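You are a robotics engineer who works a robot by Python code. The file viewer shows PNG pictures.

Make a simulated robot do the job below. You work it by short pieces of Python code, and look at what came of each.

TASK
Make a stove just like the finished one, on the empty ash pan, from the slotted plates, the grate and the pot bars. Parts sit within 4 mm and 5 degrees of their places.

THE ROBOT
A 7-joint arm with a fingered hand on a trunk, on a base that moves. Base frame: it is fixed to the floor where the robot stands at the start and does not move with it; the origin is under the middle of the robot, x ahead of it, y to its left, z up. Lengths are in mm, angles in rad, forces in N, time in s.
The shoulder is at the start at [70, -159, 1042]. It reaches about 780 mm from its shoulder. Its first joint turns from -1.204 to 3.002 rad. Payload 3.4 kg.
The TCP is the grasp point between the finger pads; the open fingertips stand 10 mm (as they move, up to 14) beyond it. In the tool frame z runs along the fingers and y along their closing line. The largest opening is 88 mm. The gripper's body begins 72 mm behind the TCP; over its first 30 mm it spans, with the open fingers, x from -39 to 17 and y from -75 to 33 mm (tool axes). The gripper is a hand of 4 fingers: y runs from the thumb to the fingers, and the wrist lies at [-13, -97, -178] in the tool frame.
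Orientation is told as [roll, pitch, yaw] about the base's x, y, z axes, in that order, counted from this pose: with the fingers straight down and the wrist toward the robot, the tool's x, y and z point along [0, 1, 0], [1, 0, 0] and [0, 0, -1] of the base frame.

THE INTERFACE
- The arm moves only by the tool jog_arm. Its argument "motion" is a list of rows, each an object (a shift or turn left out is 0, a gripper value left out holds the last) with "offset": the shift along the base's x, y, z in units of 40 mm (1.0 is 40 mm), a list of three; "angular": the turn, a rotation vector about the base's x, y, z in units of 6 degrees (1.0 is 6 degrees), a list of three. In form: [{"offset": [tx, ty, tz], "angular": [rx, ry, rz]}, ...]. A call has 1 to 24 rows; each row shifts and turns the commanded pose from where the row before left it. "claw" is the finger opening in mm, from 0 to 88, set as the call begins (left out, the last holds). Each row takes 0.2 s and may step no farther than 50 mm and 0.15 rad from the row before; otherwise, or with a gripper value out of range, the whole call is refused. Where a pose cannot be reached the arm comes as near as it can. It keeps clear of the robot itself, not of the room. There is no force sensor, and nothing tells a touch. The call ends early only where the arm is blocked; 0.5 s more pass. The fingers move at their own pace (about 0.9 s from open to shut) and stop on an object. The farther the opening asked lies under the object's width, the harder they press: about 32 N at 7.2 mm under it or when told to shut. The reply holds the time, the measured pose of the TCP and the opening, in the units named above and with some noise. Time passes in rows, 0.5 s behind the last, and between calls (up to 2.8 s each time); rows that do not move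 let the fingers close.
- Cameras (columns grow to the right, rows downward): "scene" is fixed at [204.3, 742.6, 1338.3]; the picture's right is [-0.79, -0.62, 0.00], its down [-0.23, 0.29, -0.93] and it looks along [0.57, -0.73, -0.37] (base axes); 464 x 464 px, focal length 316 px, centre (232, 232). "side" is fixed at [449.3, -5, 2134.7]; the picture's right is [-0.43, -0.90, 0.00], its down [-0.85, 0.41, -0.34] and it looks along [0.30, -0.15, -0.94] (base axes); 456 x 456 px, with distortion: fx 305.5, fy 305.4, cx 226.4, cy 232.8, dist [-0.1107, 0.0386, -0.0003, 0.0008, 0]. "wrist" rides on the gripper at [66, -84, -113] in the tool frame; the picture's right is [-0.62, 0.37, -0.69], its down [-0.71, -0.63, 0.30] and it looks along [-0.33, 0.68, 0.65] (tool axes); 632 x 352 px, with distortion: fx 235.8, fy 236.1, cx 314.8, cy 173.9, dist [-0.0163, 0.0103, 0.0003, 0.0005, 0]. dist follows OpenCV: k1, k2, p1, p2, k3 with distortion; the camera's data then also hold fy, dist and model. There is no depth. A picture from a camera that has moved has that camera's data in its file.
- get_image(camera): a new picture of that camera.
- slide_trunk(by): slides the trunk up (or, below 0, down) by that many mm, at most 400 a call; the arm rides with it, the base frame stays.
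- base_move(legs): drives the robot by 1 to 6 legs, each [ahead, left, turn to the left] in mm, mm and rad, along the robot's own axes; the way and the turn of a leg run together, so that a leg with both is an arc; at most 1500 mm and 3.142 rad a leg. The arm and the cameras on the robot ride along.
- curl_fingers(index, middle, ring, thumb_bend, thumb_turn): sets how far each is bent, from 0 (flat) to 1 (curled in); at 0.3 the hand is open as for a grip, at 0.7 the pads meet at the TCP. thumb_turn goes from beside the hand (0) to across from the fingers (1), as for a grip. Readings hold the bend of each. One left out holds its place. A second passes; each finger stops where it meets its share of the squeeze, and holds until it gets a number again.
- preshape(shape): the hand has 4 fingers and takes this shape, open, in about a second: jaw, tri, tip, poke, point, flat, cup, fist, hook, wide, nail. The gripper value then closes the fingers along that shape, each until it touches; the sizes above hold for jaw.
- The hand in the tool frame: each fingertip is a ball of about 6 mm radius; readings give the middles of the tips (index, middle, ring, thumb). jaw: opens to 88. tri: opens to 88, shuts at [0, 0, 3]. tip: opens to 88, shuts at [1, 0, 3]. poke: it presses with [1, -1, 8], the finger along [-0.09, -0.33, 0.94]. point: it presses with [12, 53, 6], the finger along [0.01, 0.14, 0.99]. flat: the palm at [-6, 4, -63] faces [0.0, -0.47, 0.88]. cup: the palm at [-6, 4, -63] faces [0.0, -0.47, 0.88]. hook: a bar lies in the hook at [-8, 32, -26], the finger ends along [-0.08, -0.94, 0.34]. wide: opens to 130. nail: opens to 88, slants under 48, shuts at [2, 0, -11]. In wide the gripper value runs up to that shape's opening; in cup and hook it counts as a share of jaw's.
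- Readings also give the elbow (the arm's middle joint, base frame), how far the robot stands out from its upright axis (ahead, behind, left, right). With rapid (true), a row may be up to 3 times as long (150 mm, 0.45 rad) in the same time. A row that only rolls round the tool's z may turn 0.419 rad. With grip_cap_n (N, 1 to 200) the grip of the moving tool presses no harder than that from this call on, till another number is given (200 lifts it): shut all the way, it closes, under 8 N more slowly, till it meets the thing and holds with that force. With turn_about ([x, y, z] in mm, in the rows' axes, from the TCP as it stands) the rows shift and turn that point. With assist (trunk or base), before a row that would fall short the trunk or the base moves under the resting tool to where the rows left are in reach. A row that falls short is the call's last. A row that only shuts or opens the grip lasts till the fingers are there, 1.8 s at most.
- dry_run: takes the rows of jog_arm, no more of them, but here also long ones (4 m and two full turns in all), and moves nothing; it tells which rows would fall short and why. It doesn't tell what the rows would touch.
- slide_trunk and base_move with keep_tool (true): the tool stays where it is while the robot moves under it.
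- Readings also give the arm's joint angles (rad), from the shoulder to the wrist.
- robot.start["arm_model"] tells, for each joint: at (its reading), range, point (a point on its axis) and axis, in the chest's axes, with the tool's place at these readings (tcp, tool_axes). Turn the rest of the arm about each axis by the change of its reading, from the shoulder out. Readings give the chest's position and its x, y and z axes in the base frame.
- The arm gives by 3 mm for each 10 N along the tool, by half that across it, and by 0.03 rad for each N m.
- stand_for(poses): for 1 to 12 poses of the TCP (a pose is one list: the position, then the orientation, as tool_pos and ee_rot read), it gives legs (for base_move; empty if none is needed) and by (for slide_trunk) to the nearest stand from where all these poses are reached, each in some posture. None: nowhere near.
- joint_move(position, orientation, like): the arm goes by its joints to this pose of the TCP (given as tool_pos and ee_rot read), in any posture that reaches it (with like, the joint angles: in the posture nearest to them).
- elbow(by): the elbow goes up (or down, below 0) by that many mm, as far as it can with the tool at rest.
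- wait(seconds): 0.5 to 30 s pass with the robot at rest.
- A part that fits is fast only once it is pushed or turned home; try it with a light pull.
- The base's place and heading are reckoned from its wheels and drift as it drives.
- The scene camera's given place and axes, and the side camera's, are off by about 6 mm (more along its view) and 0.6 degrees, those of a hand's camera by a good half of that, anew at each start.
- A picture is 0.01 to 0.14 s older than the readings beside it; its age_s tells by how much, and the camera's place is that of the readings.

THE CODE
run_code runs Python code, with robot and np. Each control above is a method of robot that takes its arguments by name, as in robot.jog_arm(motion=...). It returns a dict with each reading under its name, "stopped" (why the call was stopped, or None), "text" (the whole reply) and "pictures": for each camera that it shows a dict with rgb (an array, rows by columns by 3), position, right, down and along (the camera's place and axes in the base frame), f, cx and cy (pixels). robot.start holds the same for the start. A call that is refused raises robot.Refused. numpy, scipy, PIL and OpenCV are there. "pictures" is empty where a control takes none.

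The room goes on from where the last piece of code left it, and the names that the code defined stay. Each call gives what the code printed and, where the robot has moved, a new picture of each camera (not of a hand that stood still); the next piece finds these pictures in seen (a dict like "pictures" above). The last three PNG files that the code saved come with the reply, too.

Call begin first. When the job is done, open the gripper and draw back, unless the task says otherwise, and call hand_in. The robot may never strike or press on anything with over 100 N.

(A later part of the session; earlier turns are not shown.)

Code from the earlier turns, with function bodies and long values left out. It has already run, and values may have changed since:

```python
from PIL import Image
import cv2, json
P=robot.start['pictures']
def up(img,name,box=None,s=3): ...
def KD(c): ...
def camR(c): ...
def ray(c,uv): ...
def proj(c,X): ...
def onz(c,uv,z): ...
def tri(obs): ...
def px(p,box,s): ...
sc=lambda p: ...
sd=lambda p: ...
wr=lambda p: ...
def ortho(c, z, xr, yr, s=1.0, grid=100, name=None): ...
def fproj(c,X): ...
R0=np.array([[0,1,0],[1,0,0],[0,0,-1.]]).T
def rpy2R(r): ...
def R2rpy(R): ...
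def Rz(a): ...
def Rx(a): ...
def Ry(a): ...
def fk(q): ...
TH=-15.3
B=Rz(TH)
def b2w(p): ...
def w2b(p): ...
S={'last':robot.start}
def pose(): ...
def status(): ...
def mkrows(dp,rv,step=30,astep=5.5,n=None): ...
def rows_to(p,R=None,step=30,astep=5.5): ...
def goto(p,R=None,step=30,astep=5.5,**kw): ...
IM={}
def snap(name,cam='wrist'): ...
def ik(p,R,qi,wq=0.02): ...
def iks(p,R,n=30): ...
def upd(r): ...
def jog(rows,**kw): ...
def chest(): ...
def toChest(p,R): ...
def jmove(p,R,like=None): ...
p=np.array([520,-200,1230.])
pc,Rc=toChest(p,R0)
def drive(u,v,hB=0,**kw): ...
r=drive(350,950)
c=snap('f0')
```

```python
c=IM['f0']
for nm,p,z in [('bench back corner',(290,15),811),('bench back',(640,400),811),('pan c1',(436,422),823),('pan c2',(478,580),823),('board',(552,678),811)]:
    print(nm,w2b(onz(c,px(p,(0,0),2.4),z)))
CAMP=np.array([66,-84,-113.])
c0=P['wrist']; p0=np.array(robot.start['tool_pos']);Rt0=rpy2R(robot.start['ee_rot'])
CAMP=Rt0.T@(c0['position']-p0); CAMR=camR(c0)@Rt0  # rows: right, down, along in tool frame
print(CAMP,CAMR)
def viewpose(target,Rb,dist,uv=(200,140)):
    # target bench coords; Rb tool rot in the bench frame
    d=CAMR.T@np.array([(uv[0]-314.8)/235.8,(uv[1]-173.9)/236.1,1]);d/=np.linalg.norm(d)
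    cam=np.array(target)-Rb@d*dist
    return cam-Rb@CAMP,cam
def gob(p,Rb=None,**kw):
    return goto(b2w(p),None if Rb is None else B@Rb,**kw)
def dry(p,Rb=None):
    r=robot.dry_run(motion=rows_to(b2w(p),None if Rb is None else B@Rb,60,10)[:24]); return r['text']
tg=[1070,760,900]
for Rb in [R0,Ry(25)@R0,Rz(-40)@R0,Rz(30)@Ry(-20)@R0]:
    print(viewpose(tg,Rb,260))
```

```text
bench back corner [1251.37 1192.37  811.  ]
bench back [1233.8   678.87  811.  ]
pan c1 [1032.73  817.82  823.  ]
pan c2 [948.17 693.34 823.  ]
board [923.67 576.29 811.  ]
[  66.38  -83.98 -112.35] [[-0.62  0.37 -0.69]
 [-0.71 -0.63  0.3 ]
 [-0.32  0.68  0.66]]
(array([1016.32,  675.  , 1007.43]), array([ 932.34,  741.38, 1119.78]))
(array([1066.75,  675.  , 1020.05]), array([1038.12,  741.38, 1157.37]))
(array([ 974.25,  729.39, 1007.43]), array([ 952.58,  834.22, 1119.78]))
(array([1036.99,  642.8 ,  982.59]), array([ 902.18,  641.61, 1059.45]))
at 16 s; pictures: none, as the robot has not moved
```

```python
def rot_up(c,name,box=None,s=2.4):
    up(c['rgb'],name,box,s)
print(dry([985,760,1060],Rz(-30)@R0))
r=gob([985,760,1060],Rz(-30)@R0); status()
c=snap('f1'); up(c['rgb'],'a.png',(60,20,400,320),4)
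```

```text
every row is in reach
fingertips at the last pose, as now bent (base frame): [[1188.0, 441.0, 1057.0], [1179.0, 430.0, 1056.0], [1169.0, 420.0, 1059.0], [1115.0, 508.0, 1058.0]]
t 19.0 tcp [1149.4  473.8 1058.7] bench [ 983.64  760.3  1058.7 ] rpyB [ -0.11  -0.06 -29.73] gap 87.6 
 q [ 2.28  0.35  0.5   1.4  -1.4  -0.84  1.38] elbowB [ 637.49  700.34 1346.8 ] base [589.4, 821.7, -0.27] chest z 1193.1
at 19 s; pictures: scene, wrist, side, a.png
```

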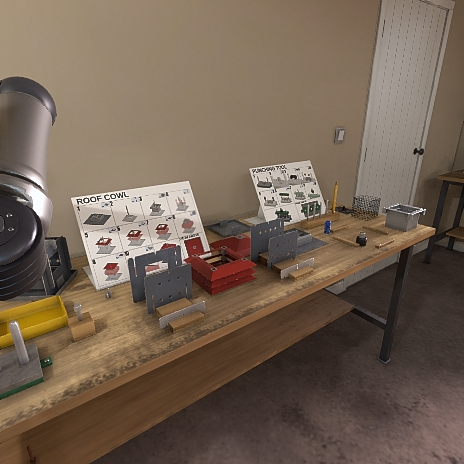

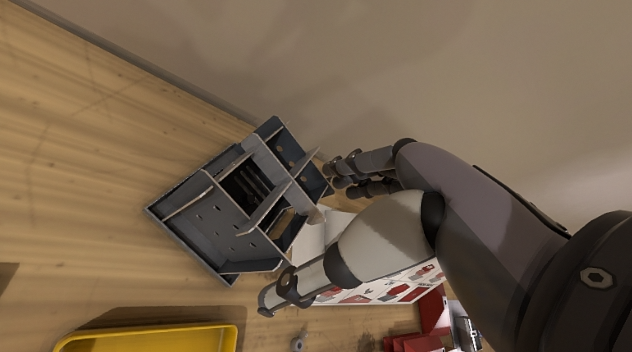

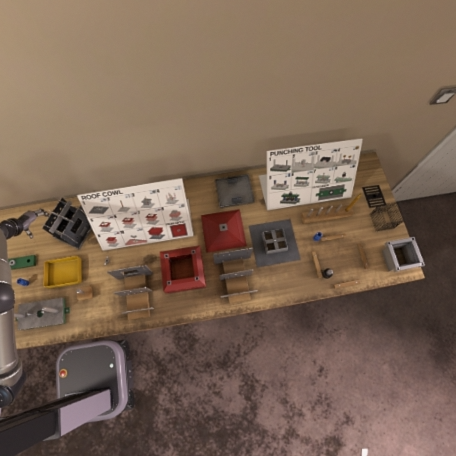

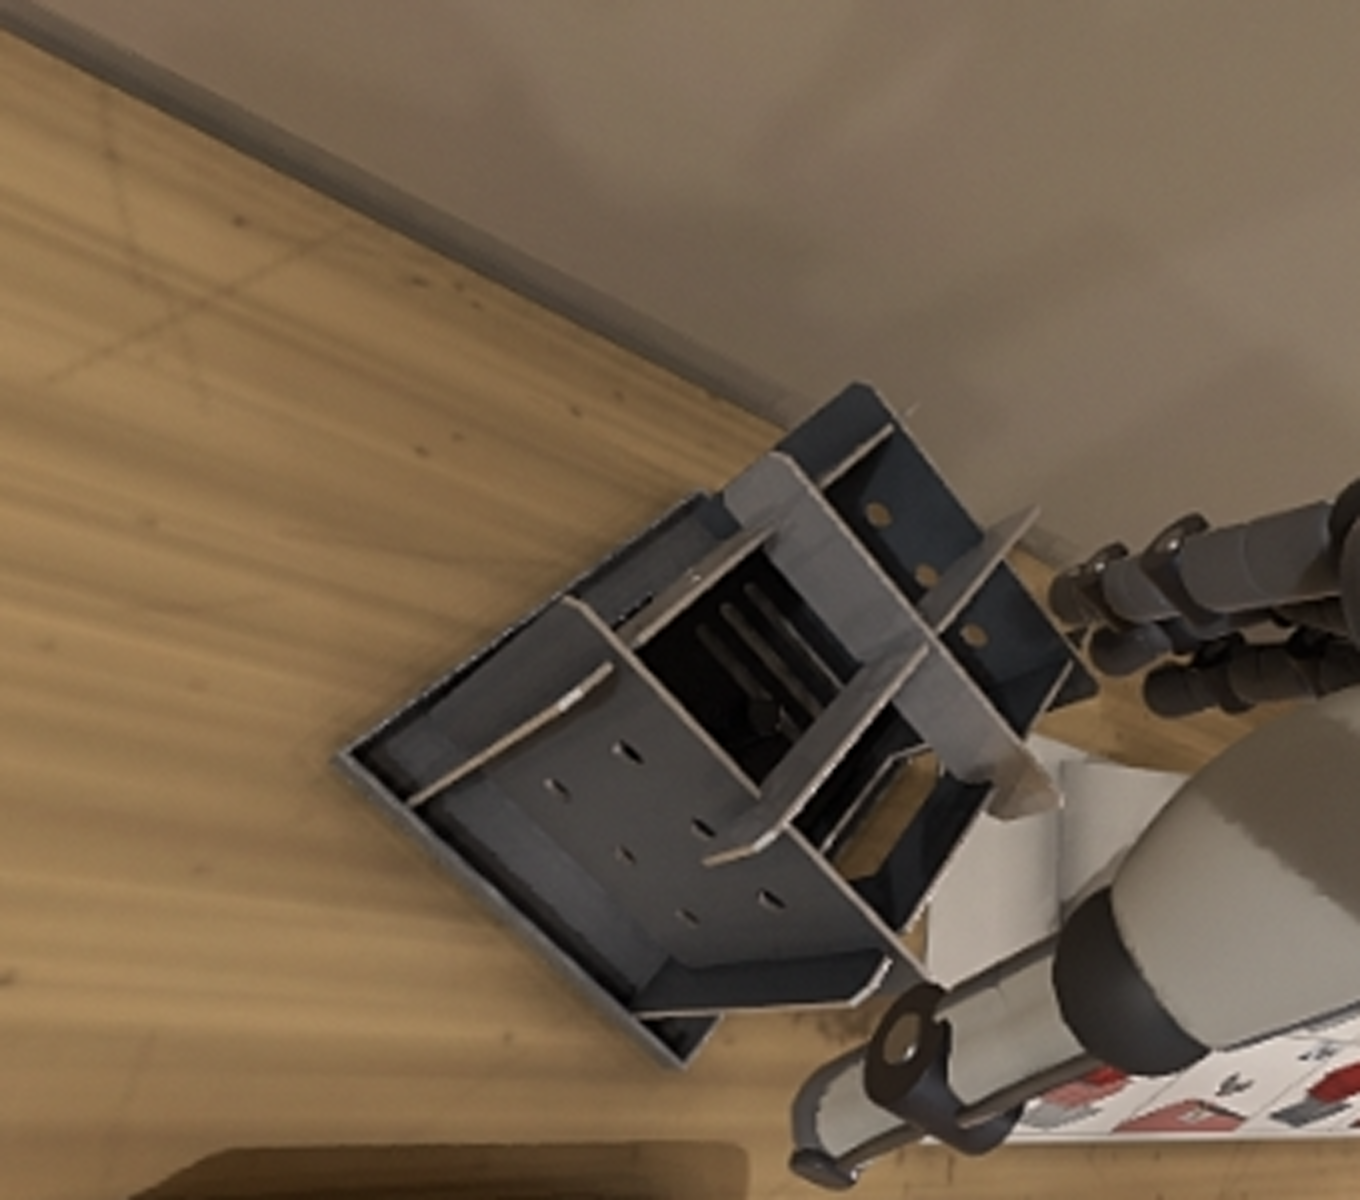

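```python
def snap(name,cam='wrist',n=1):
    acc=[]
    for i in range(n):
        r=robot.get_image(camera=cam); acc.append(dict(r['pictures'][cam]))
    c=dict(acc[0])
    if n>1:
        c['rgb']=np.clip(np.mean([a['rgb'].astype(float) for a in acc],0)+.5,0,255).astype(np.uint8)
        for k in ['position','right','down','along']: c[k]=np.mean([a[k] for a in acc],0)
    c['tcp'],c['R']=pose(); c['base']=S['last']['robot x, y, heading']; c['tips']=S['last'].get('fingertips'); c['q']=S['last'].get('joint angles')
    IM[name]=c; return c
def vview(c,tgt,half=120,size=(1000,1000),upv=None,name=None,gam=0.75,bench=True):
    tgt=b2w(tgt) if bench else np.array(tgt,float)
    o=np.array(c['position']);a=tgt-o;d=np.linalg.norm(a);a/=d
    if upv is None: upv=np.array([0,0,1.]) if abs(a[2])<0.97 else b2w([1,0,0])
    rt=np.cross(a,upv);rt/=np.linalg.norm(rt);dn=np.cross(a,rt)
    W,H=size;f=(W/2)/(half/d)
    v={'position':o,'right':rt,'down':dn,'along':a,'f':f,'cx':(W-1)/2,'cy':(H-1)/2}
    uu,vv=np.meshgrid((np.arange(W)-v['cx'])/f,(np.arange(H)-v['cy'])/f)
    pts=o+300*(a+uu.reshape(-1,1)*rt+vv.reshape(-1,1)*dn)
    uv=fproj(c,pts).astype(np.float32)
    im=cv2.remap(c['rgb'],uv[:,0].reshape(H,W),uv[:,1].reshape(H,W),cv2.INTER_CUBIC)
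    v['rgb']=(255*(im/255.)**gam).astype(np.uint8)
    if name: Image.fromarray(v['rgb']).save(name)
    return v
V={}
tg=[1060,720,885]
V['f1']=vview(IM['f1'],tg,140,name='a.png')
print(dry([1075,730,1090],Rz(-30)@Ry(15)@R0))
print(dry([1080,730,1090],Rz(-20)@Ry(-10)@R0))
```

```text
would fall short: row 2 (row 2: the arm is stretched; short by 30.0 mm and 0.087 rad; no clear posture reaches the last pose from here; it does with the base 100.0 mm ahead and 0.0 to the left; it does with the tool turned by [-0.017, -0.506, -0.087] rad about the base axes; with assist the robot looks for a place from which the rows are in reach)
fingertips at the last pose, as now bent (base frame): [[1267.0, 389.0, 1076.0], [1257.0, 379.0, 1075.0], [1248.0, 369.0, 1078.0], [1196.0, 454.0, 1102.0]]
every row is in reach
fingertips at the last pose, as now bent (base frame): [[1278.0, 394.0, 1097.0], [1270.0, 382.0, 1096.0], [1262.0, 371.0, 1099.0], [1195.0, 447.0, 1081.0]]
at 19 s; pictures: scene, wrist, side, a.png
```

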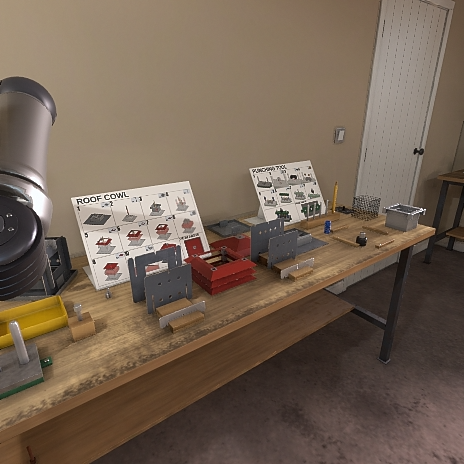

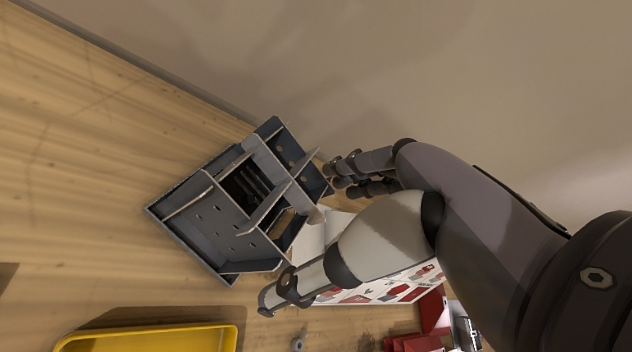

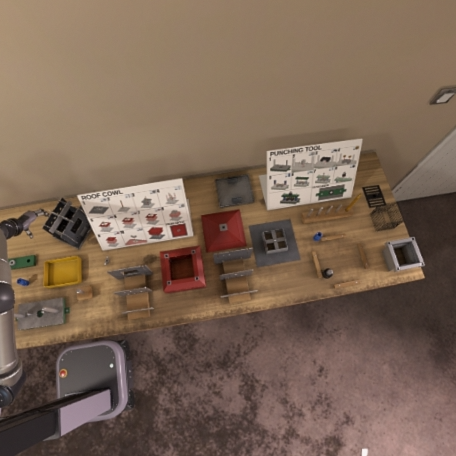

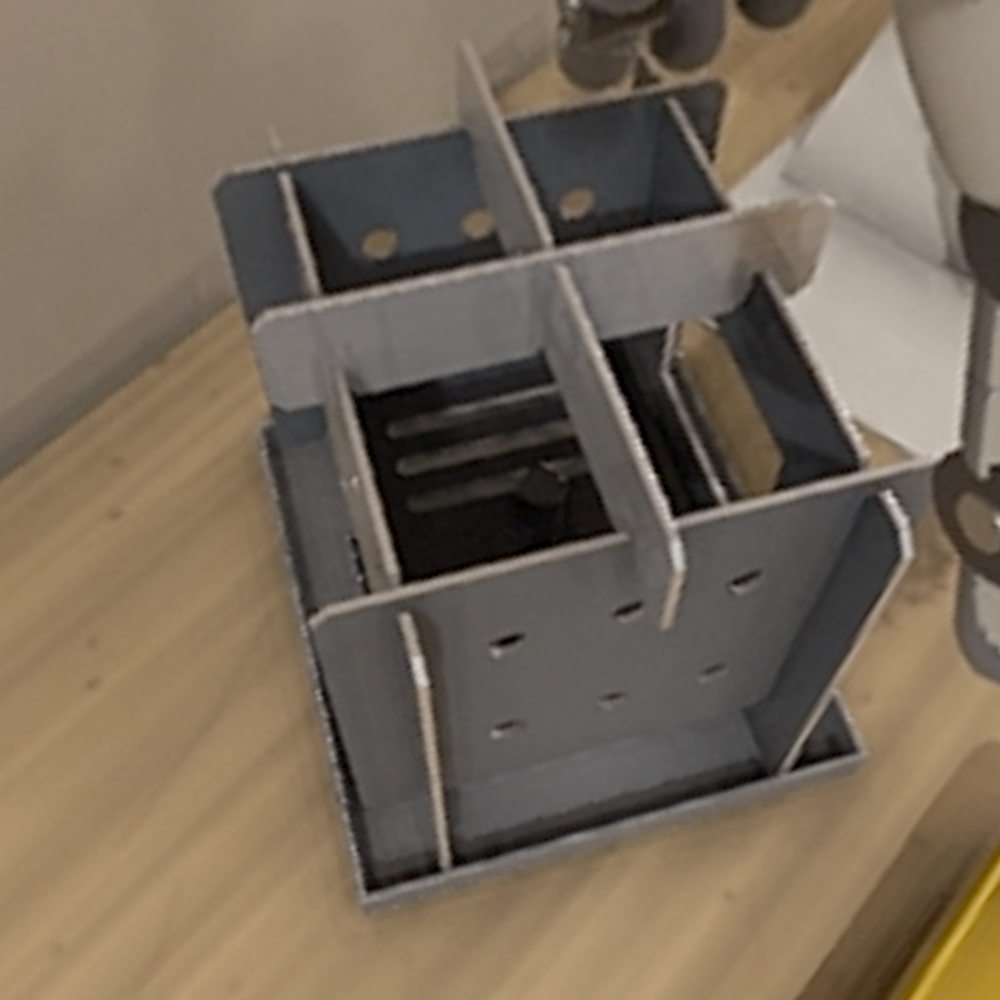

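```python
r=gob([1075,735,1085],Rz(-20)@Ry(-8)@R0); status()
c=snap('f2',n=3); V['f2']=vview(c,tg,130,name='a.png')
print(viewpose(tg,Rz(-60)@Ry(-15)@R0,260))
print(dry([1040,850,1010],Rz(-60)@Ry(-20)@R0))
```

```text
t 20.3 tcp [1232.4  424.1 1085.8] bench [1076.81  734.27 1085.8 ] rpyB [  0.11  -7.85 -20.11] gap 87.6 
 q [ 2.05  0.3   0.61  0.89 -1.31 -0.74  0.92] elbowB [ 671.33  718.41 1298.9 ] base [589.4, 821.7, -0.27] chest z 1193.1
(array([946.56, 746.48, 974.88]), array([ 948.95,  875.11, 1061.66]))
every row is in reach
fingertips at the last pose, as now bent (base frame): [[1243.0, 502.0, 1025.0], [1230.0, 497.0, 1024.0], [1216.0, 494.0, 1027.0], [1215.0, 591.0, 992.0]]
at 20 s; pictures: scene, wrist, side, a.png
```

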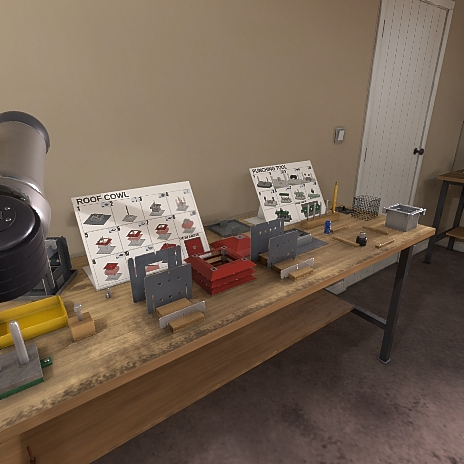

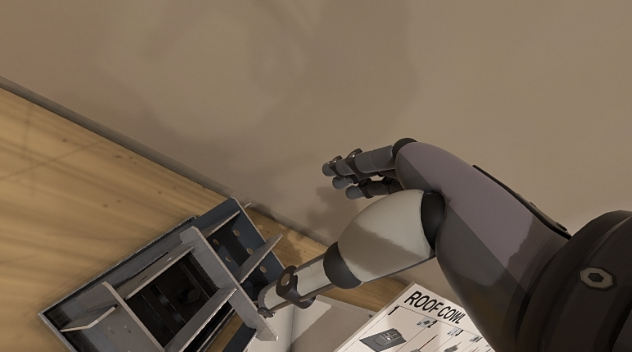

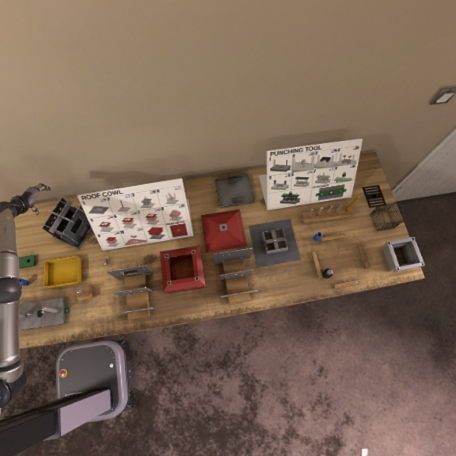

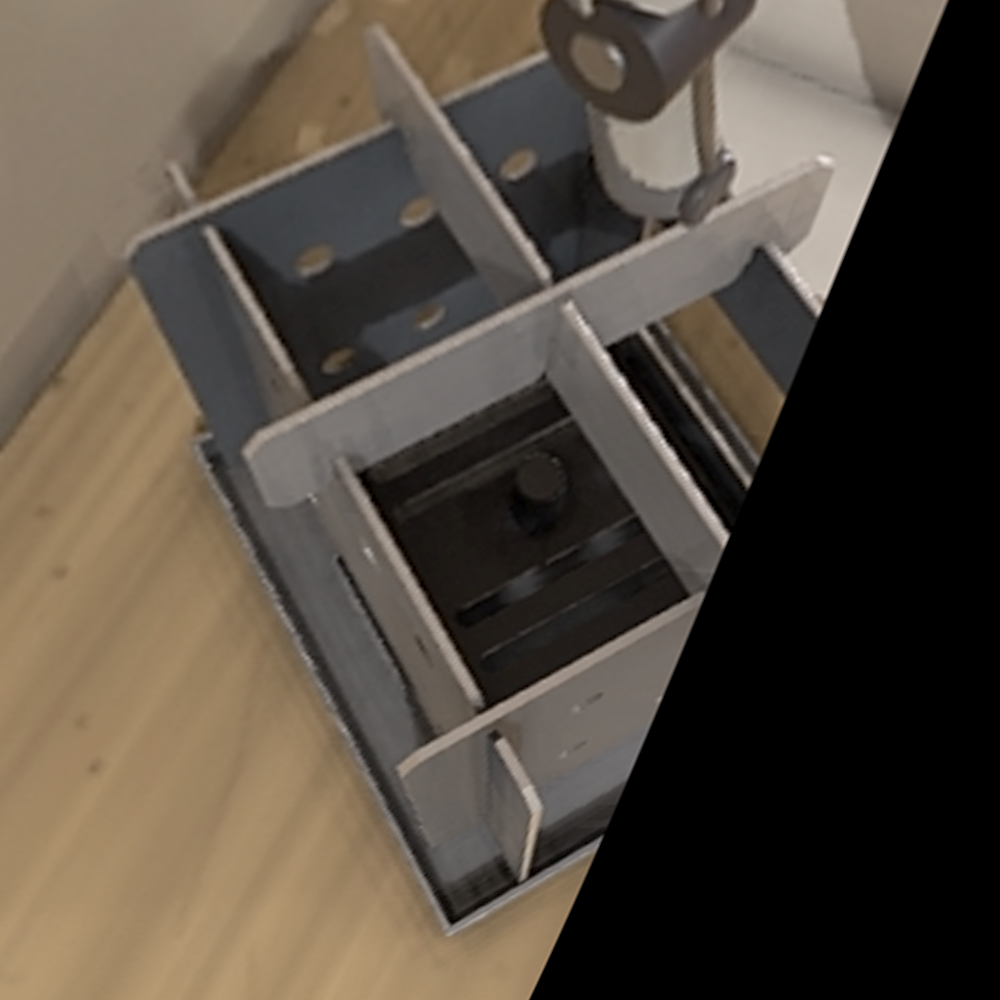

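```python
Rb=Rz(-65)@Ry(-25)@R0
print(dry([1050,900,1010],Rb))
r=gob([1050,860,1085],Rz(-45)@Ry(-15)@R0); 
r=gob([1050,900,1010],Rb); status()
c=snap('f3',n=3); V['f3']=vview(c,tg,130,name='a.png'); print(w2b(c['position']))
```

```text
would fall short: row 4, 5 (row 4: the arm is stretched; short by 4.0 mm and 0.017 rad; no clear posture reaches the last pose from here; it does with the base 71.0 mm ahead and 71.0 to the left; it does with the tool turned by [0.07, -0.471, 0.227] rad about the base axes; with assist the robot looks for a place from which the rows are in reach)
fingertips at the last pose, as now bent (base frame): [[1262.0, 547.0, 1029.0], [1249.0, 544.0, 1028.0], [1235.0, 543.0, 1031.0], [1242.0, 635.0, 988.0]]
!! out of reach, approached as far as the arm can: row 3 (row 3: the arm is stretched; short by 5.0 mm and 0.017 rad)
t 23.1 tcp [1242.4  572.5 1044.5] bench [1047.3   880.04 1044.5 ] rpyB [ -0.4  -20.51 -55.86] gap 87.6 
 q [ 1.66 -0.36  0.32  0.2  -1.31 -1.36  1.57] elbowB [ 681.79  890.47 1183.8 ] base [589.4, 821.7, -0.27] chest z 1186.7
[1037.02 1016.16 1119.5 ]
at 23 s; pictures: scene, wrist, side, a.png
```

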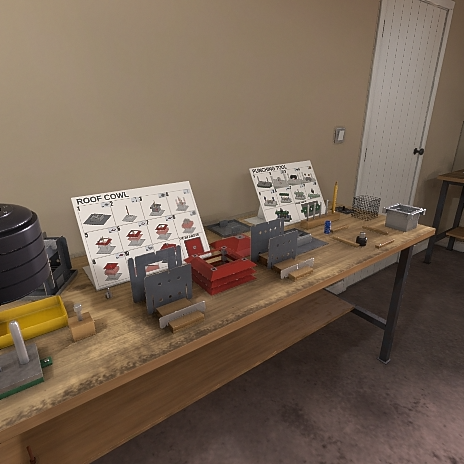

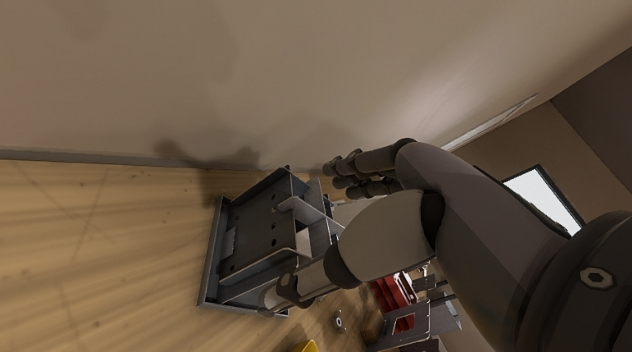

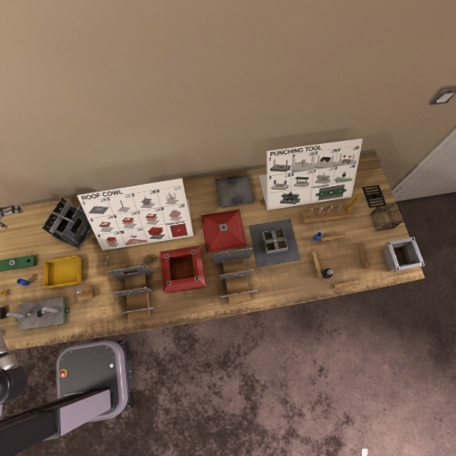

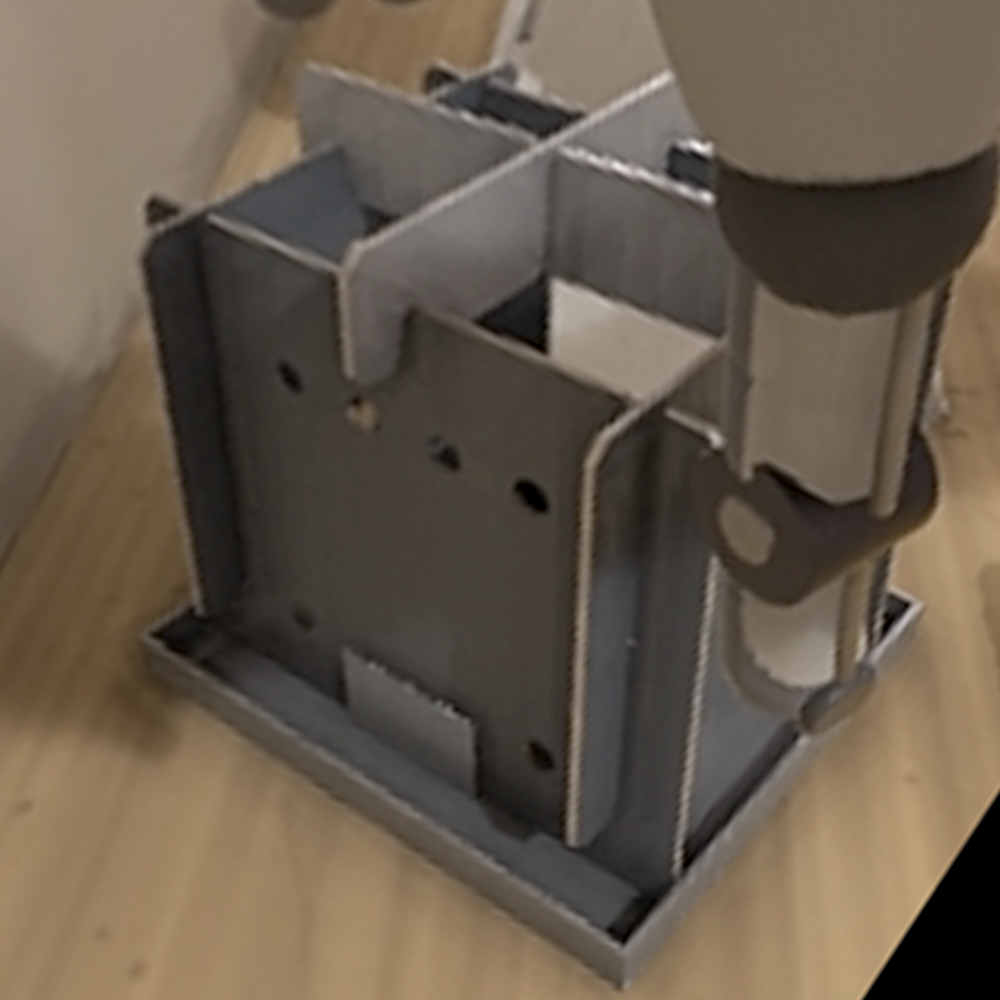

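```python
r=gob([930,800,1100],Rz(-20)@R0); status()
Rb=Rz(45)@Ry(-5)@R0
print(viewpose(tg,Rb,300,(230,110)))
print(dry([900,620,1030],Rb))
```

```text
t 25.5 tcp [1109.6  526.9 1099.3] bench [ 931.24  801.02 1099.3 ] rpyB [  0.06  -0.06 -19.99] gap 87.6 
 q [ 2.54  0.34  0.45  1.68 -1.32 -0.77  1.33] elbowB [ 593.97  703.67 1396.5 ] base [589.4, 821.7, -0.27] chest z 1188.9
(array([1037.98,  568.66,  987.04]), array([ 924.96,  549.51, 1091.64]))
every row is in reach
fingertips at the last pose, as now bent (base frame): [[1071.0, 388.0, 1032.0], [1079.0, 376.0, 1031.0], [1086.0, 364.0, 1034.0], [988.0, 335.0, 1024.0]]
at 26 s; pictures: scene, wrist, side
```

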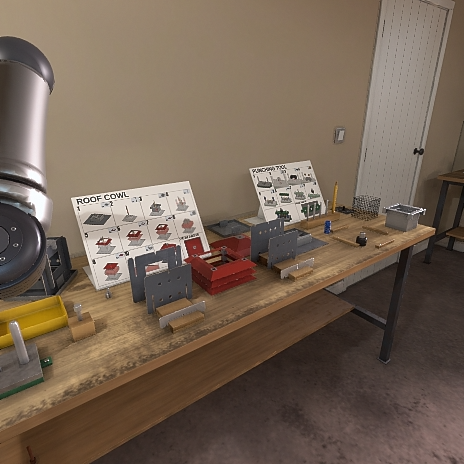

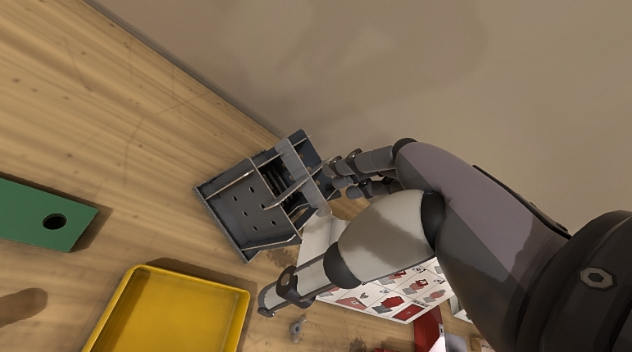

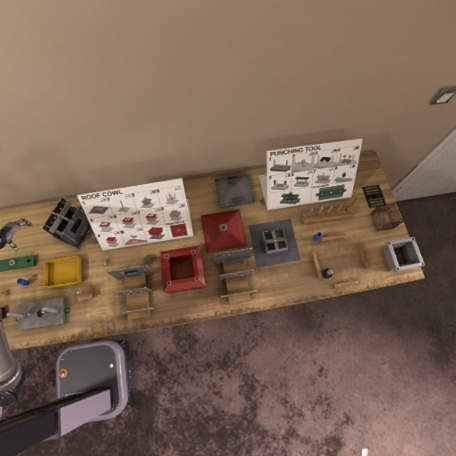

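```python
snap('f4',n=2)
Rb=Rz(35)@Ry(0)@R0
r=gob([900,600,1050],Rb); status()
c=snap('f5',n=3); V['f5']=vview(c,tg,130,name='a.png'); print(w2b(c['position']))
```

```text
t 28.1 tcp [1025.3  340.9 1051. ] bench [ 899.01  599.37 1051.  ] rpyB [ 0.   -0.4  34.78] gap 87.6 
 q [ 2.29  1.14  0.7   1.37 -0.85 -0.89 -0.69] elbowB [ 533.81  536.27 1257.8 ] base [589.4, 821.7, -0.27] chest z 1186.9
[ 793.75  604.78 1162.  ]
at 28 s; pictures: scene, wrist, side, a.png
```

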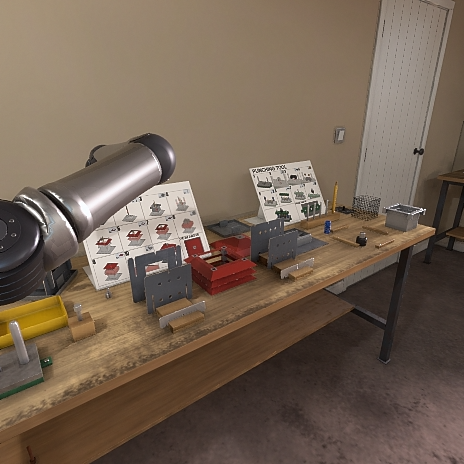

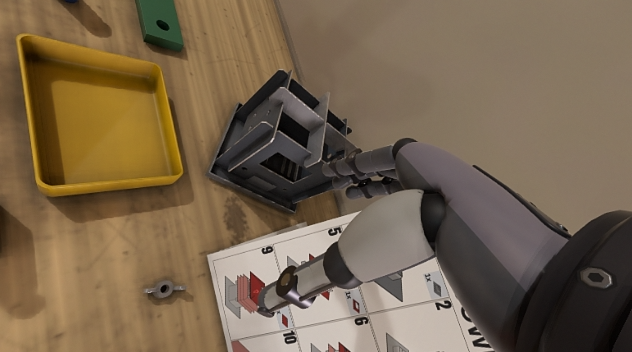

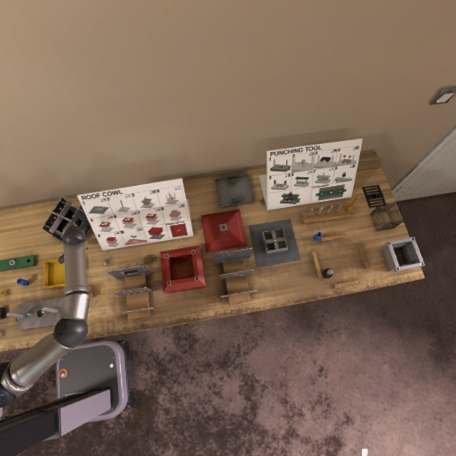

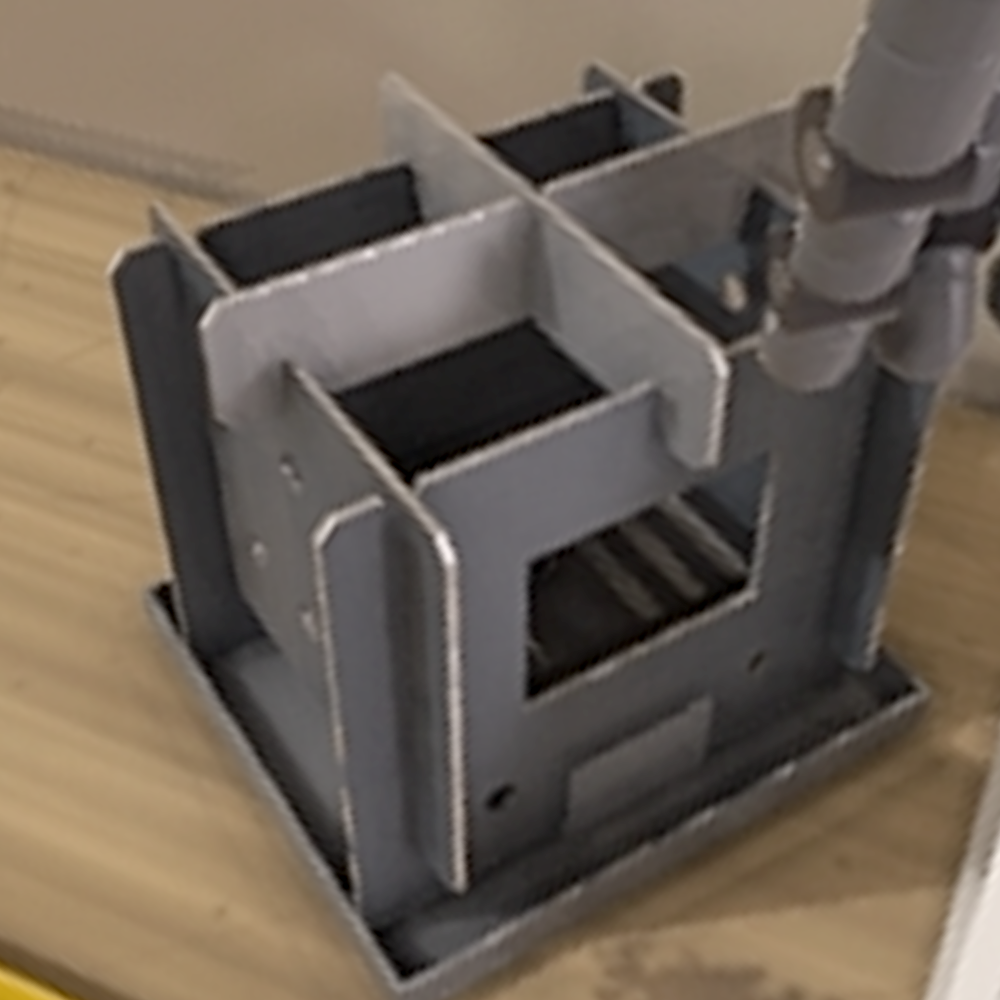

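```python
def T(*obs):
    X,res=tri([(V[k],uv) for k,uv in obs]); return w2b(X),res
pts={'c1':[('f1',(365,895)),('f5',(147,592)),('f3',(627,945)),('f2',(450,928))],
'c2':[('f1',(865,752)),('f5',(403,985)),('f3',(922,602))],
'c4':[('f1',(262,430)),('f3',(143,638)),('f2',(194,443))],
'cross':[('f1',(555,253)),('f2',(560,291)),('f3',(552,146)),('f5',(535,196))],
'upbar back':[('f1',(266,316)),('f2',(259,437)),('f3',(360,245)),('f5',(395,76))],
'side near back top':[('f1',(328,610)),('f2',(417,757)),('f3',(612,428)),('f5',(160,207))],
'side far back top':[('f1',(228,178)),('f2',(142,240)),('f3',(160,236)),('f5',(597,65))],
'knob':[('f1',(541,485)),('f2',(541,478))],
}
for k,o in pts.items(): print(k,*T(*o))
r=gob([760,520,1090],Rz(0)@R0); status()
c=snap('L1',n=2); V['L1']=vview(c,[700,450,870],150,name='a.png'); print(w2b(c['position']))
```

```text
c1 [1026.16  817.71  838.33] [array([-1.1, -0.1]), array([-9.9,  7.3]), array([-11.6,  -9. ]), array([ 0.9, -1. ])]
c2 [943.64 697.01 839.89] [array([-2. , -0.4]), array([-14.7,  13.4]), array([-11.7,  -9.1])]
c4 [1161.45  725.93  833.94] [array([-1.1,  0.3]), array([-2.8, -1. ]), array([3.4, 0.8])]
cross [1051.38  710.9   981.27] [array([ 2.8, -0.9]), array([ 1.4, -4.7]), array([-10.9,  -7.8]), array([-12.2,  11.9])]
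upbar back [1086.86  761.91  981.19] [array([ 3.2, -4.9]), array([ 4.7, -7.1]), array([-12.4,  -3. ]), array([-13.1,   8.4])]
side near back top [1036.49  798.33  965.83] [array([ 2.7, -4. ]), array([ 5.5, -6.3]), array([-17.2,  -4.8]), array([-16.3,   7.6])]
side far back top [1138.09  728.96  964.91] [array([ 1.4, -4.1]), array([ 2.8, -2.8]), array([-10.5,  -8. ]), array([-9.7, 11.6])]
knob [1052.    711.86  890.59] [array([-0.4,  0.2]), array([ 0.4, -0.3])]
t 30.9 tcp [ 871.9  301.3 1089.5] bench [ 761.49  520.69 1089.5 ] rpyB [-0.4   0.4   0.23] gap 87.6 
 q [ 2.57  1.83  1.02  1.9  -1.72 -1.42  0.09] elbowB [ 406.02  509.6  1134.6 ] base [589.4, 821.7, -0.27] chest z 1185.7
[ 677.92  586.68 1201.8 ]
at 31 s; pictures: scene, wrist, side, a.png
```

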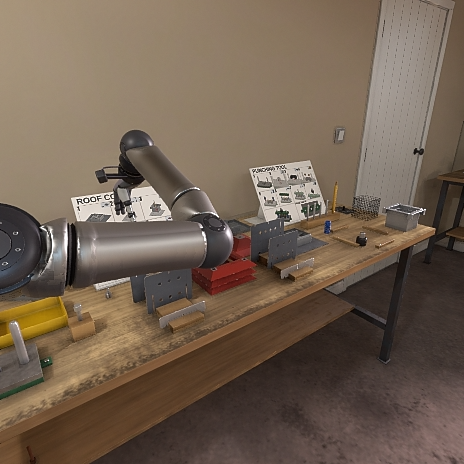

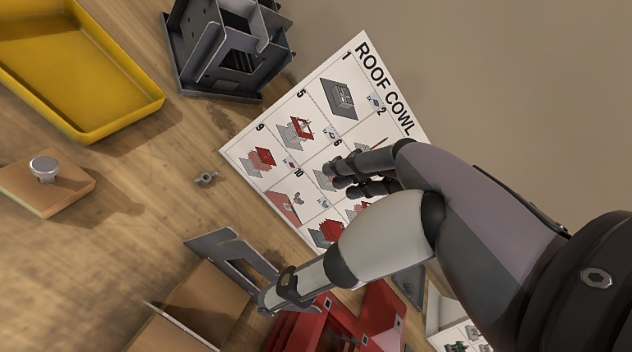

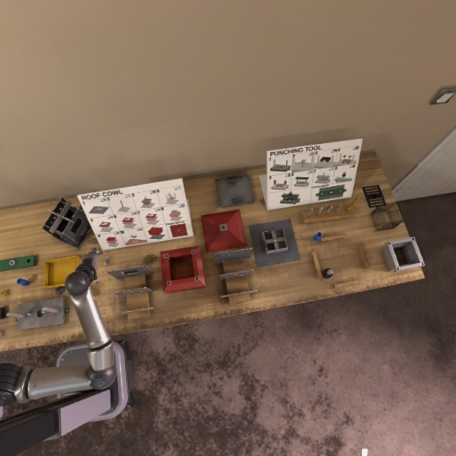

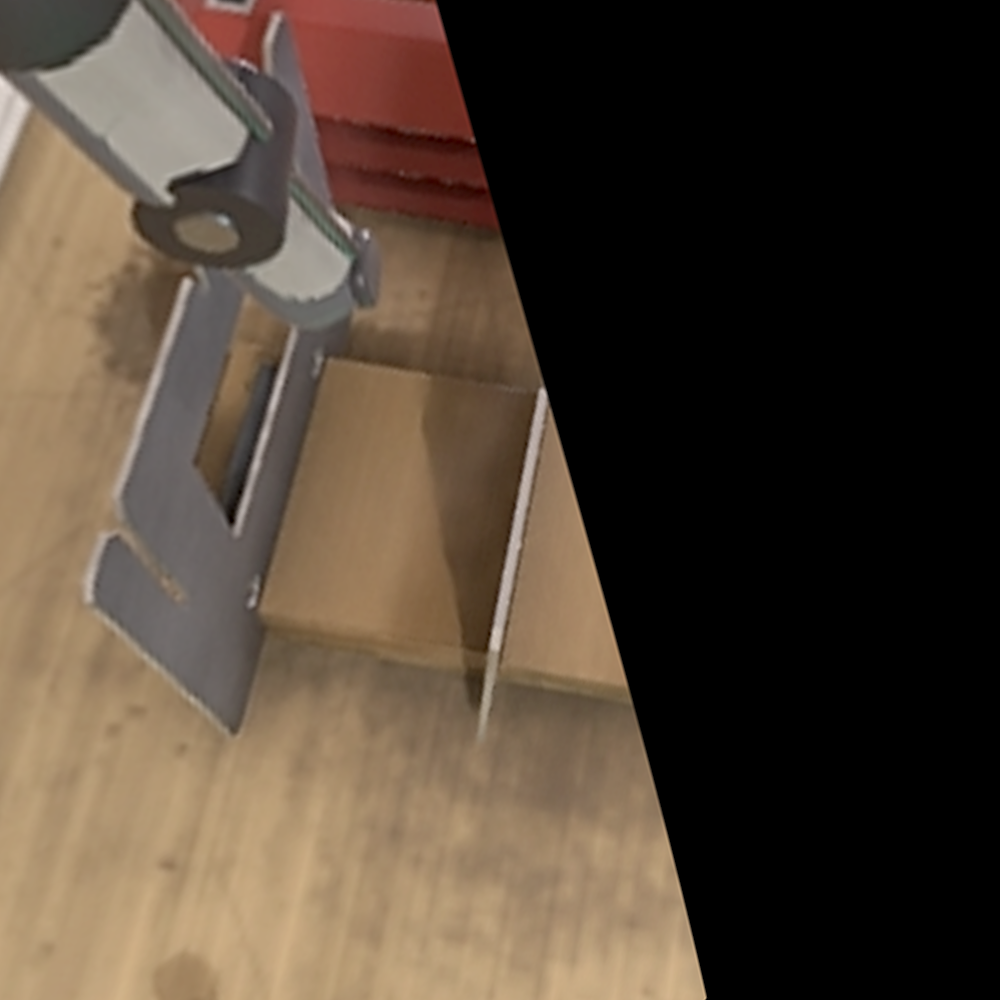

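```python
V['L1s']=vview(IM['L1'],tg,130,name='a.png')
r=gob([850,680,1200],R0); status()
r=drive(200,600); status()
c=snap('L2',n=2); V['L2']=vview(c,[700,450,870],150,name='b.png'); print(w2b(c['position']))
```

```text
t 33.1 tcp [ 999.2  430.4 1199.9] bench [ 850.21  678.81 1199.9 ] rpyB [ 0.52  0.06 -0.28] gap 87.6 
 q [ 2.55  1.17  1.    1.8  -1.5  -1.29  0.59] elbowB [ 503.62  536.72 1292.5 ] base [589.4, 821.7, -0.27] chest z 1191.1
t 35.6 tcp [ 761.   139.6 1200.3] bench [ 697.19  335.46 1200.3 ] rpyB [ 0.23  0.   -0.51] gap 87.6 
 q [ 2.55  1.17  1.    1.8  -1.5  -1.28  0.59] elbowB [ 348.83  191.12 1292.3 ] base [351.5, 525.0, -0.281] chest z 1191.6
[ 613.09  401.09 1313.3 ]
at 36 s; pictures: scene, wrist, side, a.png, b.png
```

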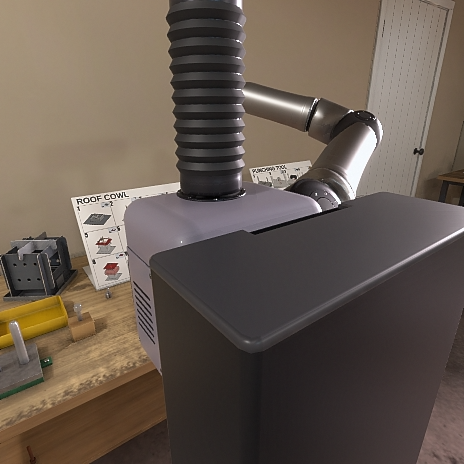

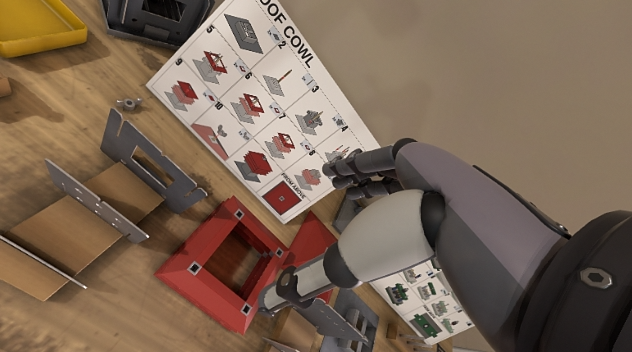

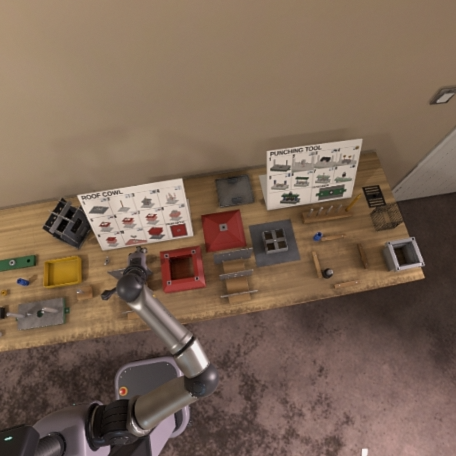

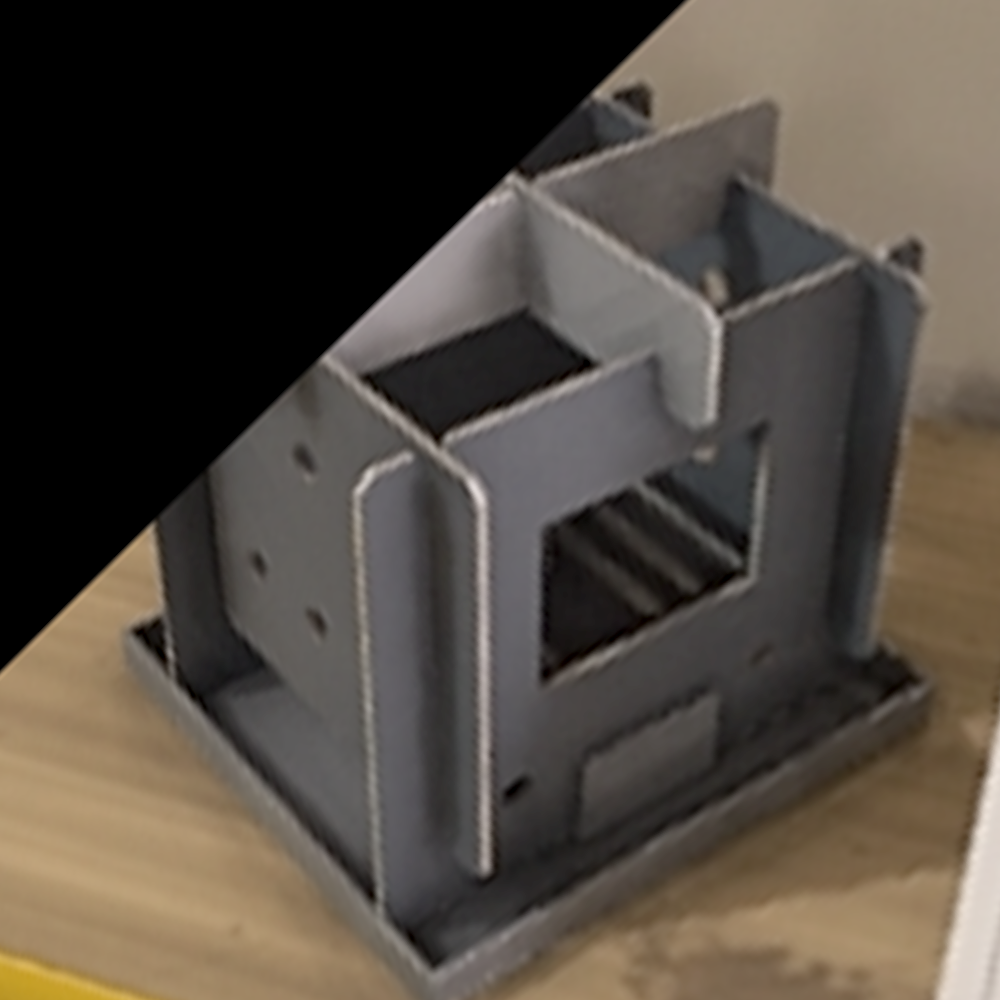

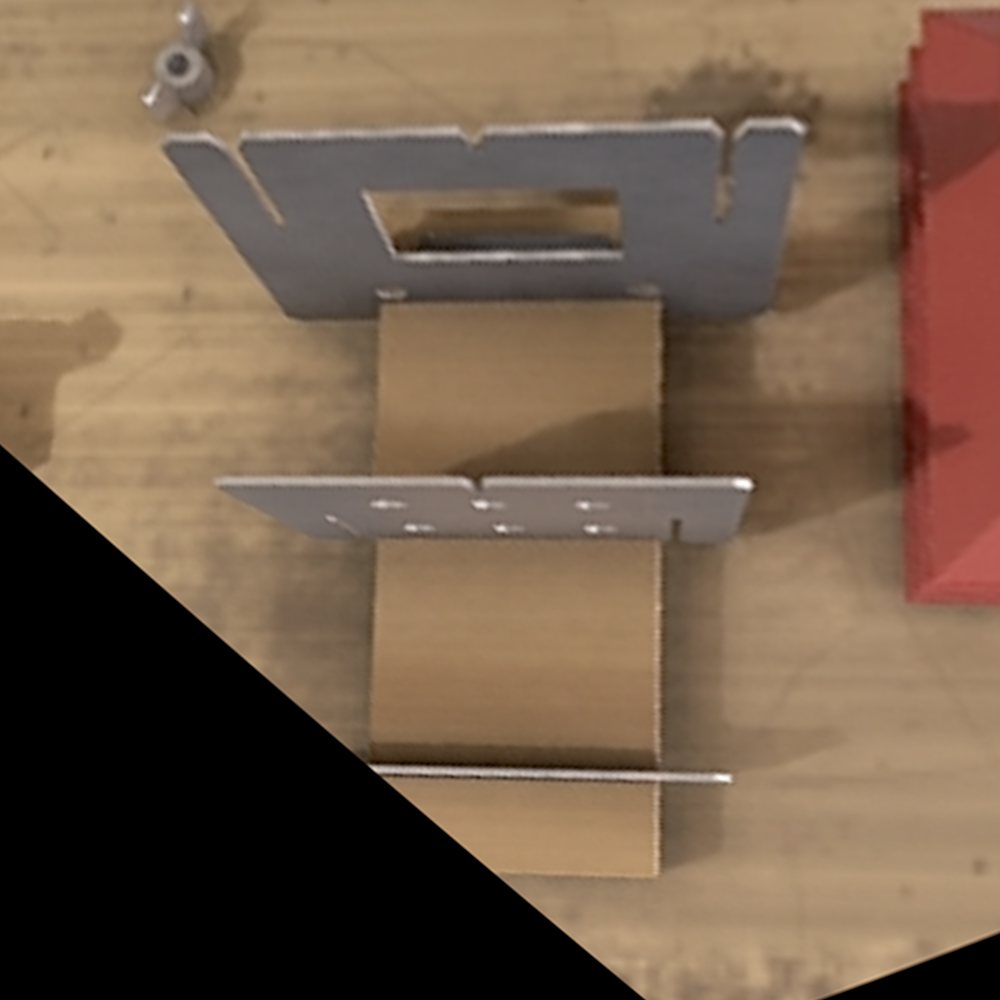

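```python
views=[([700,400,1080],Rz(0)@R0),([600,400,1040],Rz(10)@Ry(-10)@R0),([640,340,1050],Rz(45)@R0),([730,330,1060],Rz(70)@R0),([660,470,1060],Rz(-30)@R0),([760,480,1070],Rz(-70)@R0),([830,480,1080],Rz(-95)@R0)]
for p,Rb in views:
    print(p,dry(p,Rb).split('\n')[0])
```

```text
[700, 400, 1080] every row is in reach
[600, 400, 1040] would fall short: row 4 (row 4: joint 4 at its end (1 is at the shoulder); short by 11.0 mm and 0.017 rad; the last pose is in reach with the trunk moved by -50.0 mm; with assist the robot looks for a place from which the rows are in reach)
[640, 340, 1050] every row is in reach
[730, 330, 1060] every row is in reach
[660, 470, 1060] every row is in reach
[760, 480, 1070] every row is in reach
[830, 480, 1080] every row is in reach
at 36 s; pictures: scene, wrist, side
```

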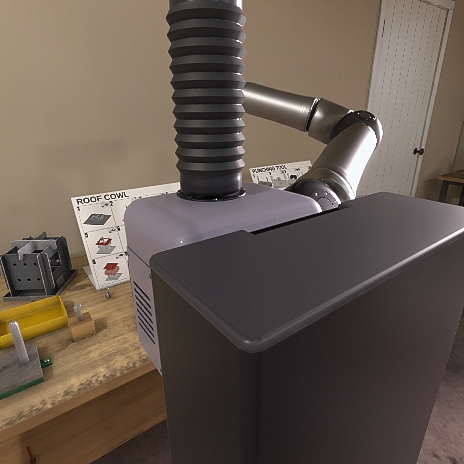

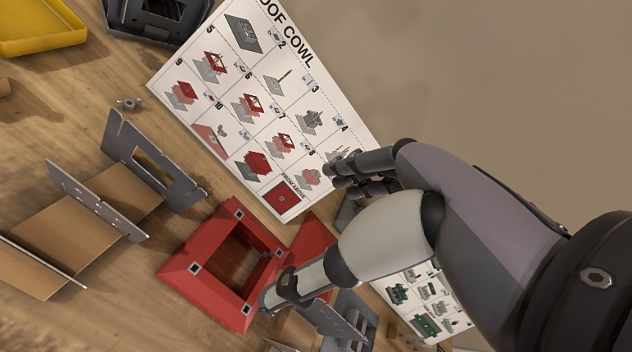

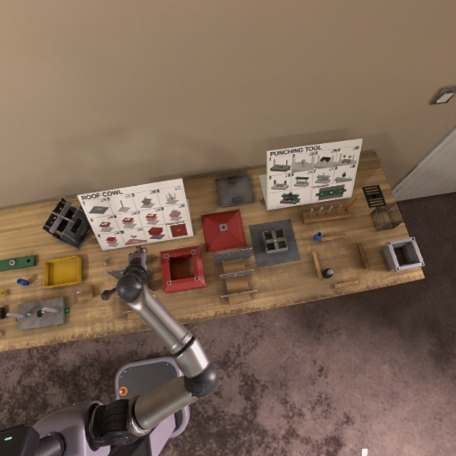

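```python
def look(name,p,Rb,n=2,**kw):
    r=gob(p,Rb,**kw)
    if S['short'] or r.get('stopped'): status(); raise RuntimeError('short')
    upd(robot.wait(seconds=0.5))
    c=snap(name,n=n); status(); return c
look('L3',[700,400,1080],R0)
look('L4',[640,400,1040],Rz(10)@Ry(-8)@R0)
look('L5',[660,340,1050],Rz(45)@R0)
look('L6',[730,330,1060],Rz(70)@R0)
tl=[700,450,870]
for k,n in [('L4','a.png'),('L5','b.png'),('L6','c.png')]: V[k]=vview(IM[k],tl,150,name=n)
```

```text
t 37.7 tcp [ 779.   198.6 1079.7] bench [ 698.99  397.12 1079.7 ] rpyB [ 0.46  0.17 -0.06] gap 87.6 
 q [ 2.38  1.11  0.86  2.05 -1.77 -1.03  0.96] elbowB [ 375.4  198.6 1278.3] base [351.4, 525.0, -0.281] chest z 1190.3
t 39.4 tcp [ 721.6  217.5 1040.4] bench [ 638.63  400.2  1040.4 ] rpyB [-0.17 -8.02 10.14] gap 87.6 
 q [ 2.37  1.47  0.79  2.38 -2.09 -0.96  0.88] elbowB [ 310.42  165.17 1212.7 ] base [351.4, 525.0, -0.281] chest z 1190.5
t 42.7 tcp [ 727.4  154.2 1048.4] bench [ 660.93  340.68 1048.4 ] rpyB [-0.11  0.   44.98] gap 87.6 
 q [ 2.37  1.41  0.82  1.9  -1.2  -0.97 -0.43] elbowB [ 323.83  169.56 1223.4 ] base [351.4, 525.0, -0.281] chest z 1190.5
t 44.8 tcp [ 792.   124.5 1061.5] bench [ 731.08  329.07 1061.5 ] rpyB [ 0.06 -0.23 69.9 ] gap 87.6 
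 q [ 2.08  1.02  0.95  1.3  -0.68 -1.19 -1.2 ] elbowB [ 418.34  211.8  1255.4 ] base [351.4, 525.0, -0.281] chest z 1190.5
at 45 s; pictures: scene, wrist, side, a.png, b.png, c.png
```

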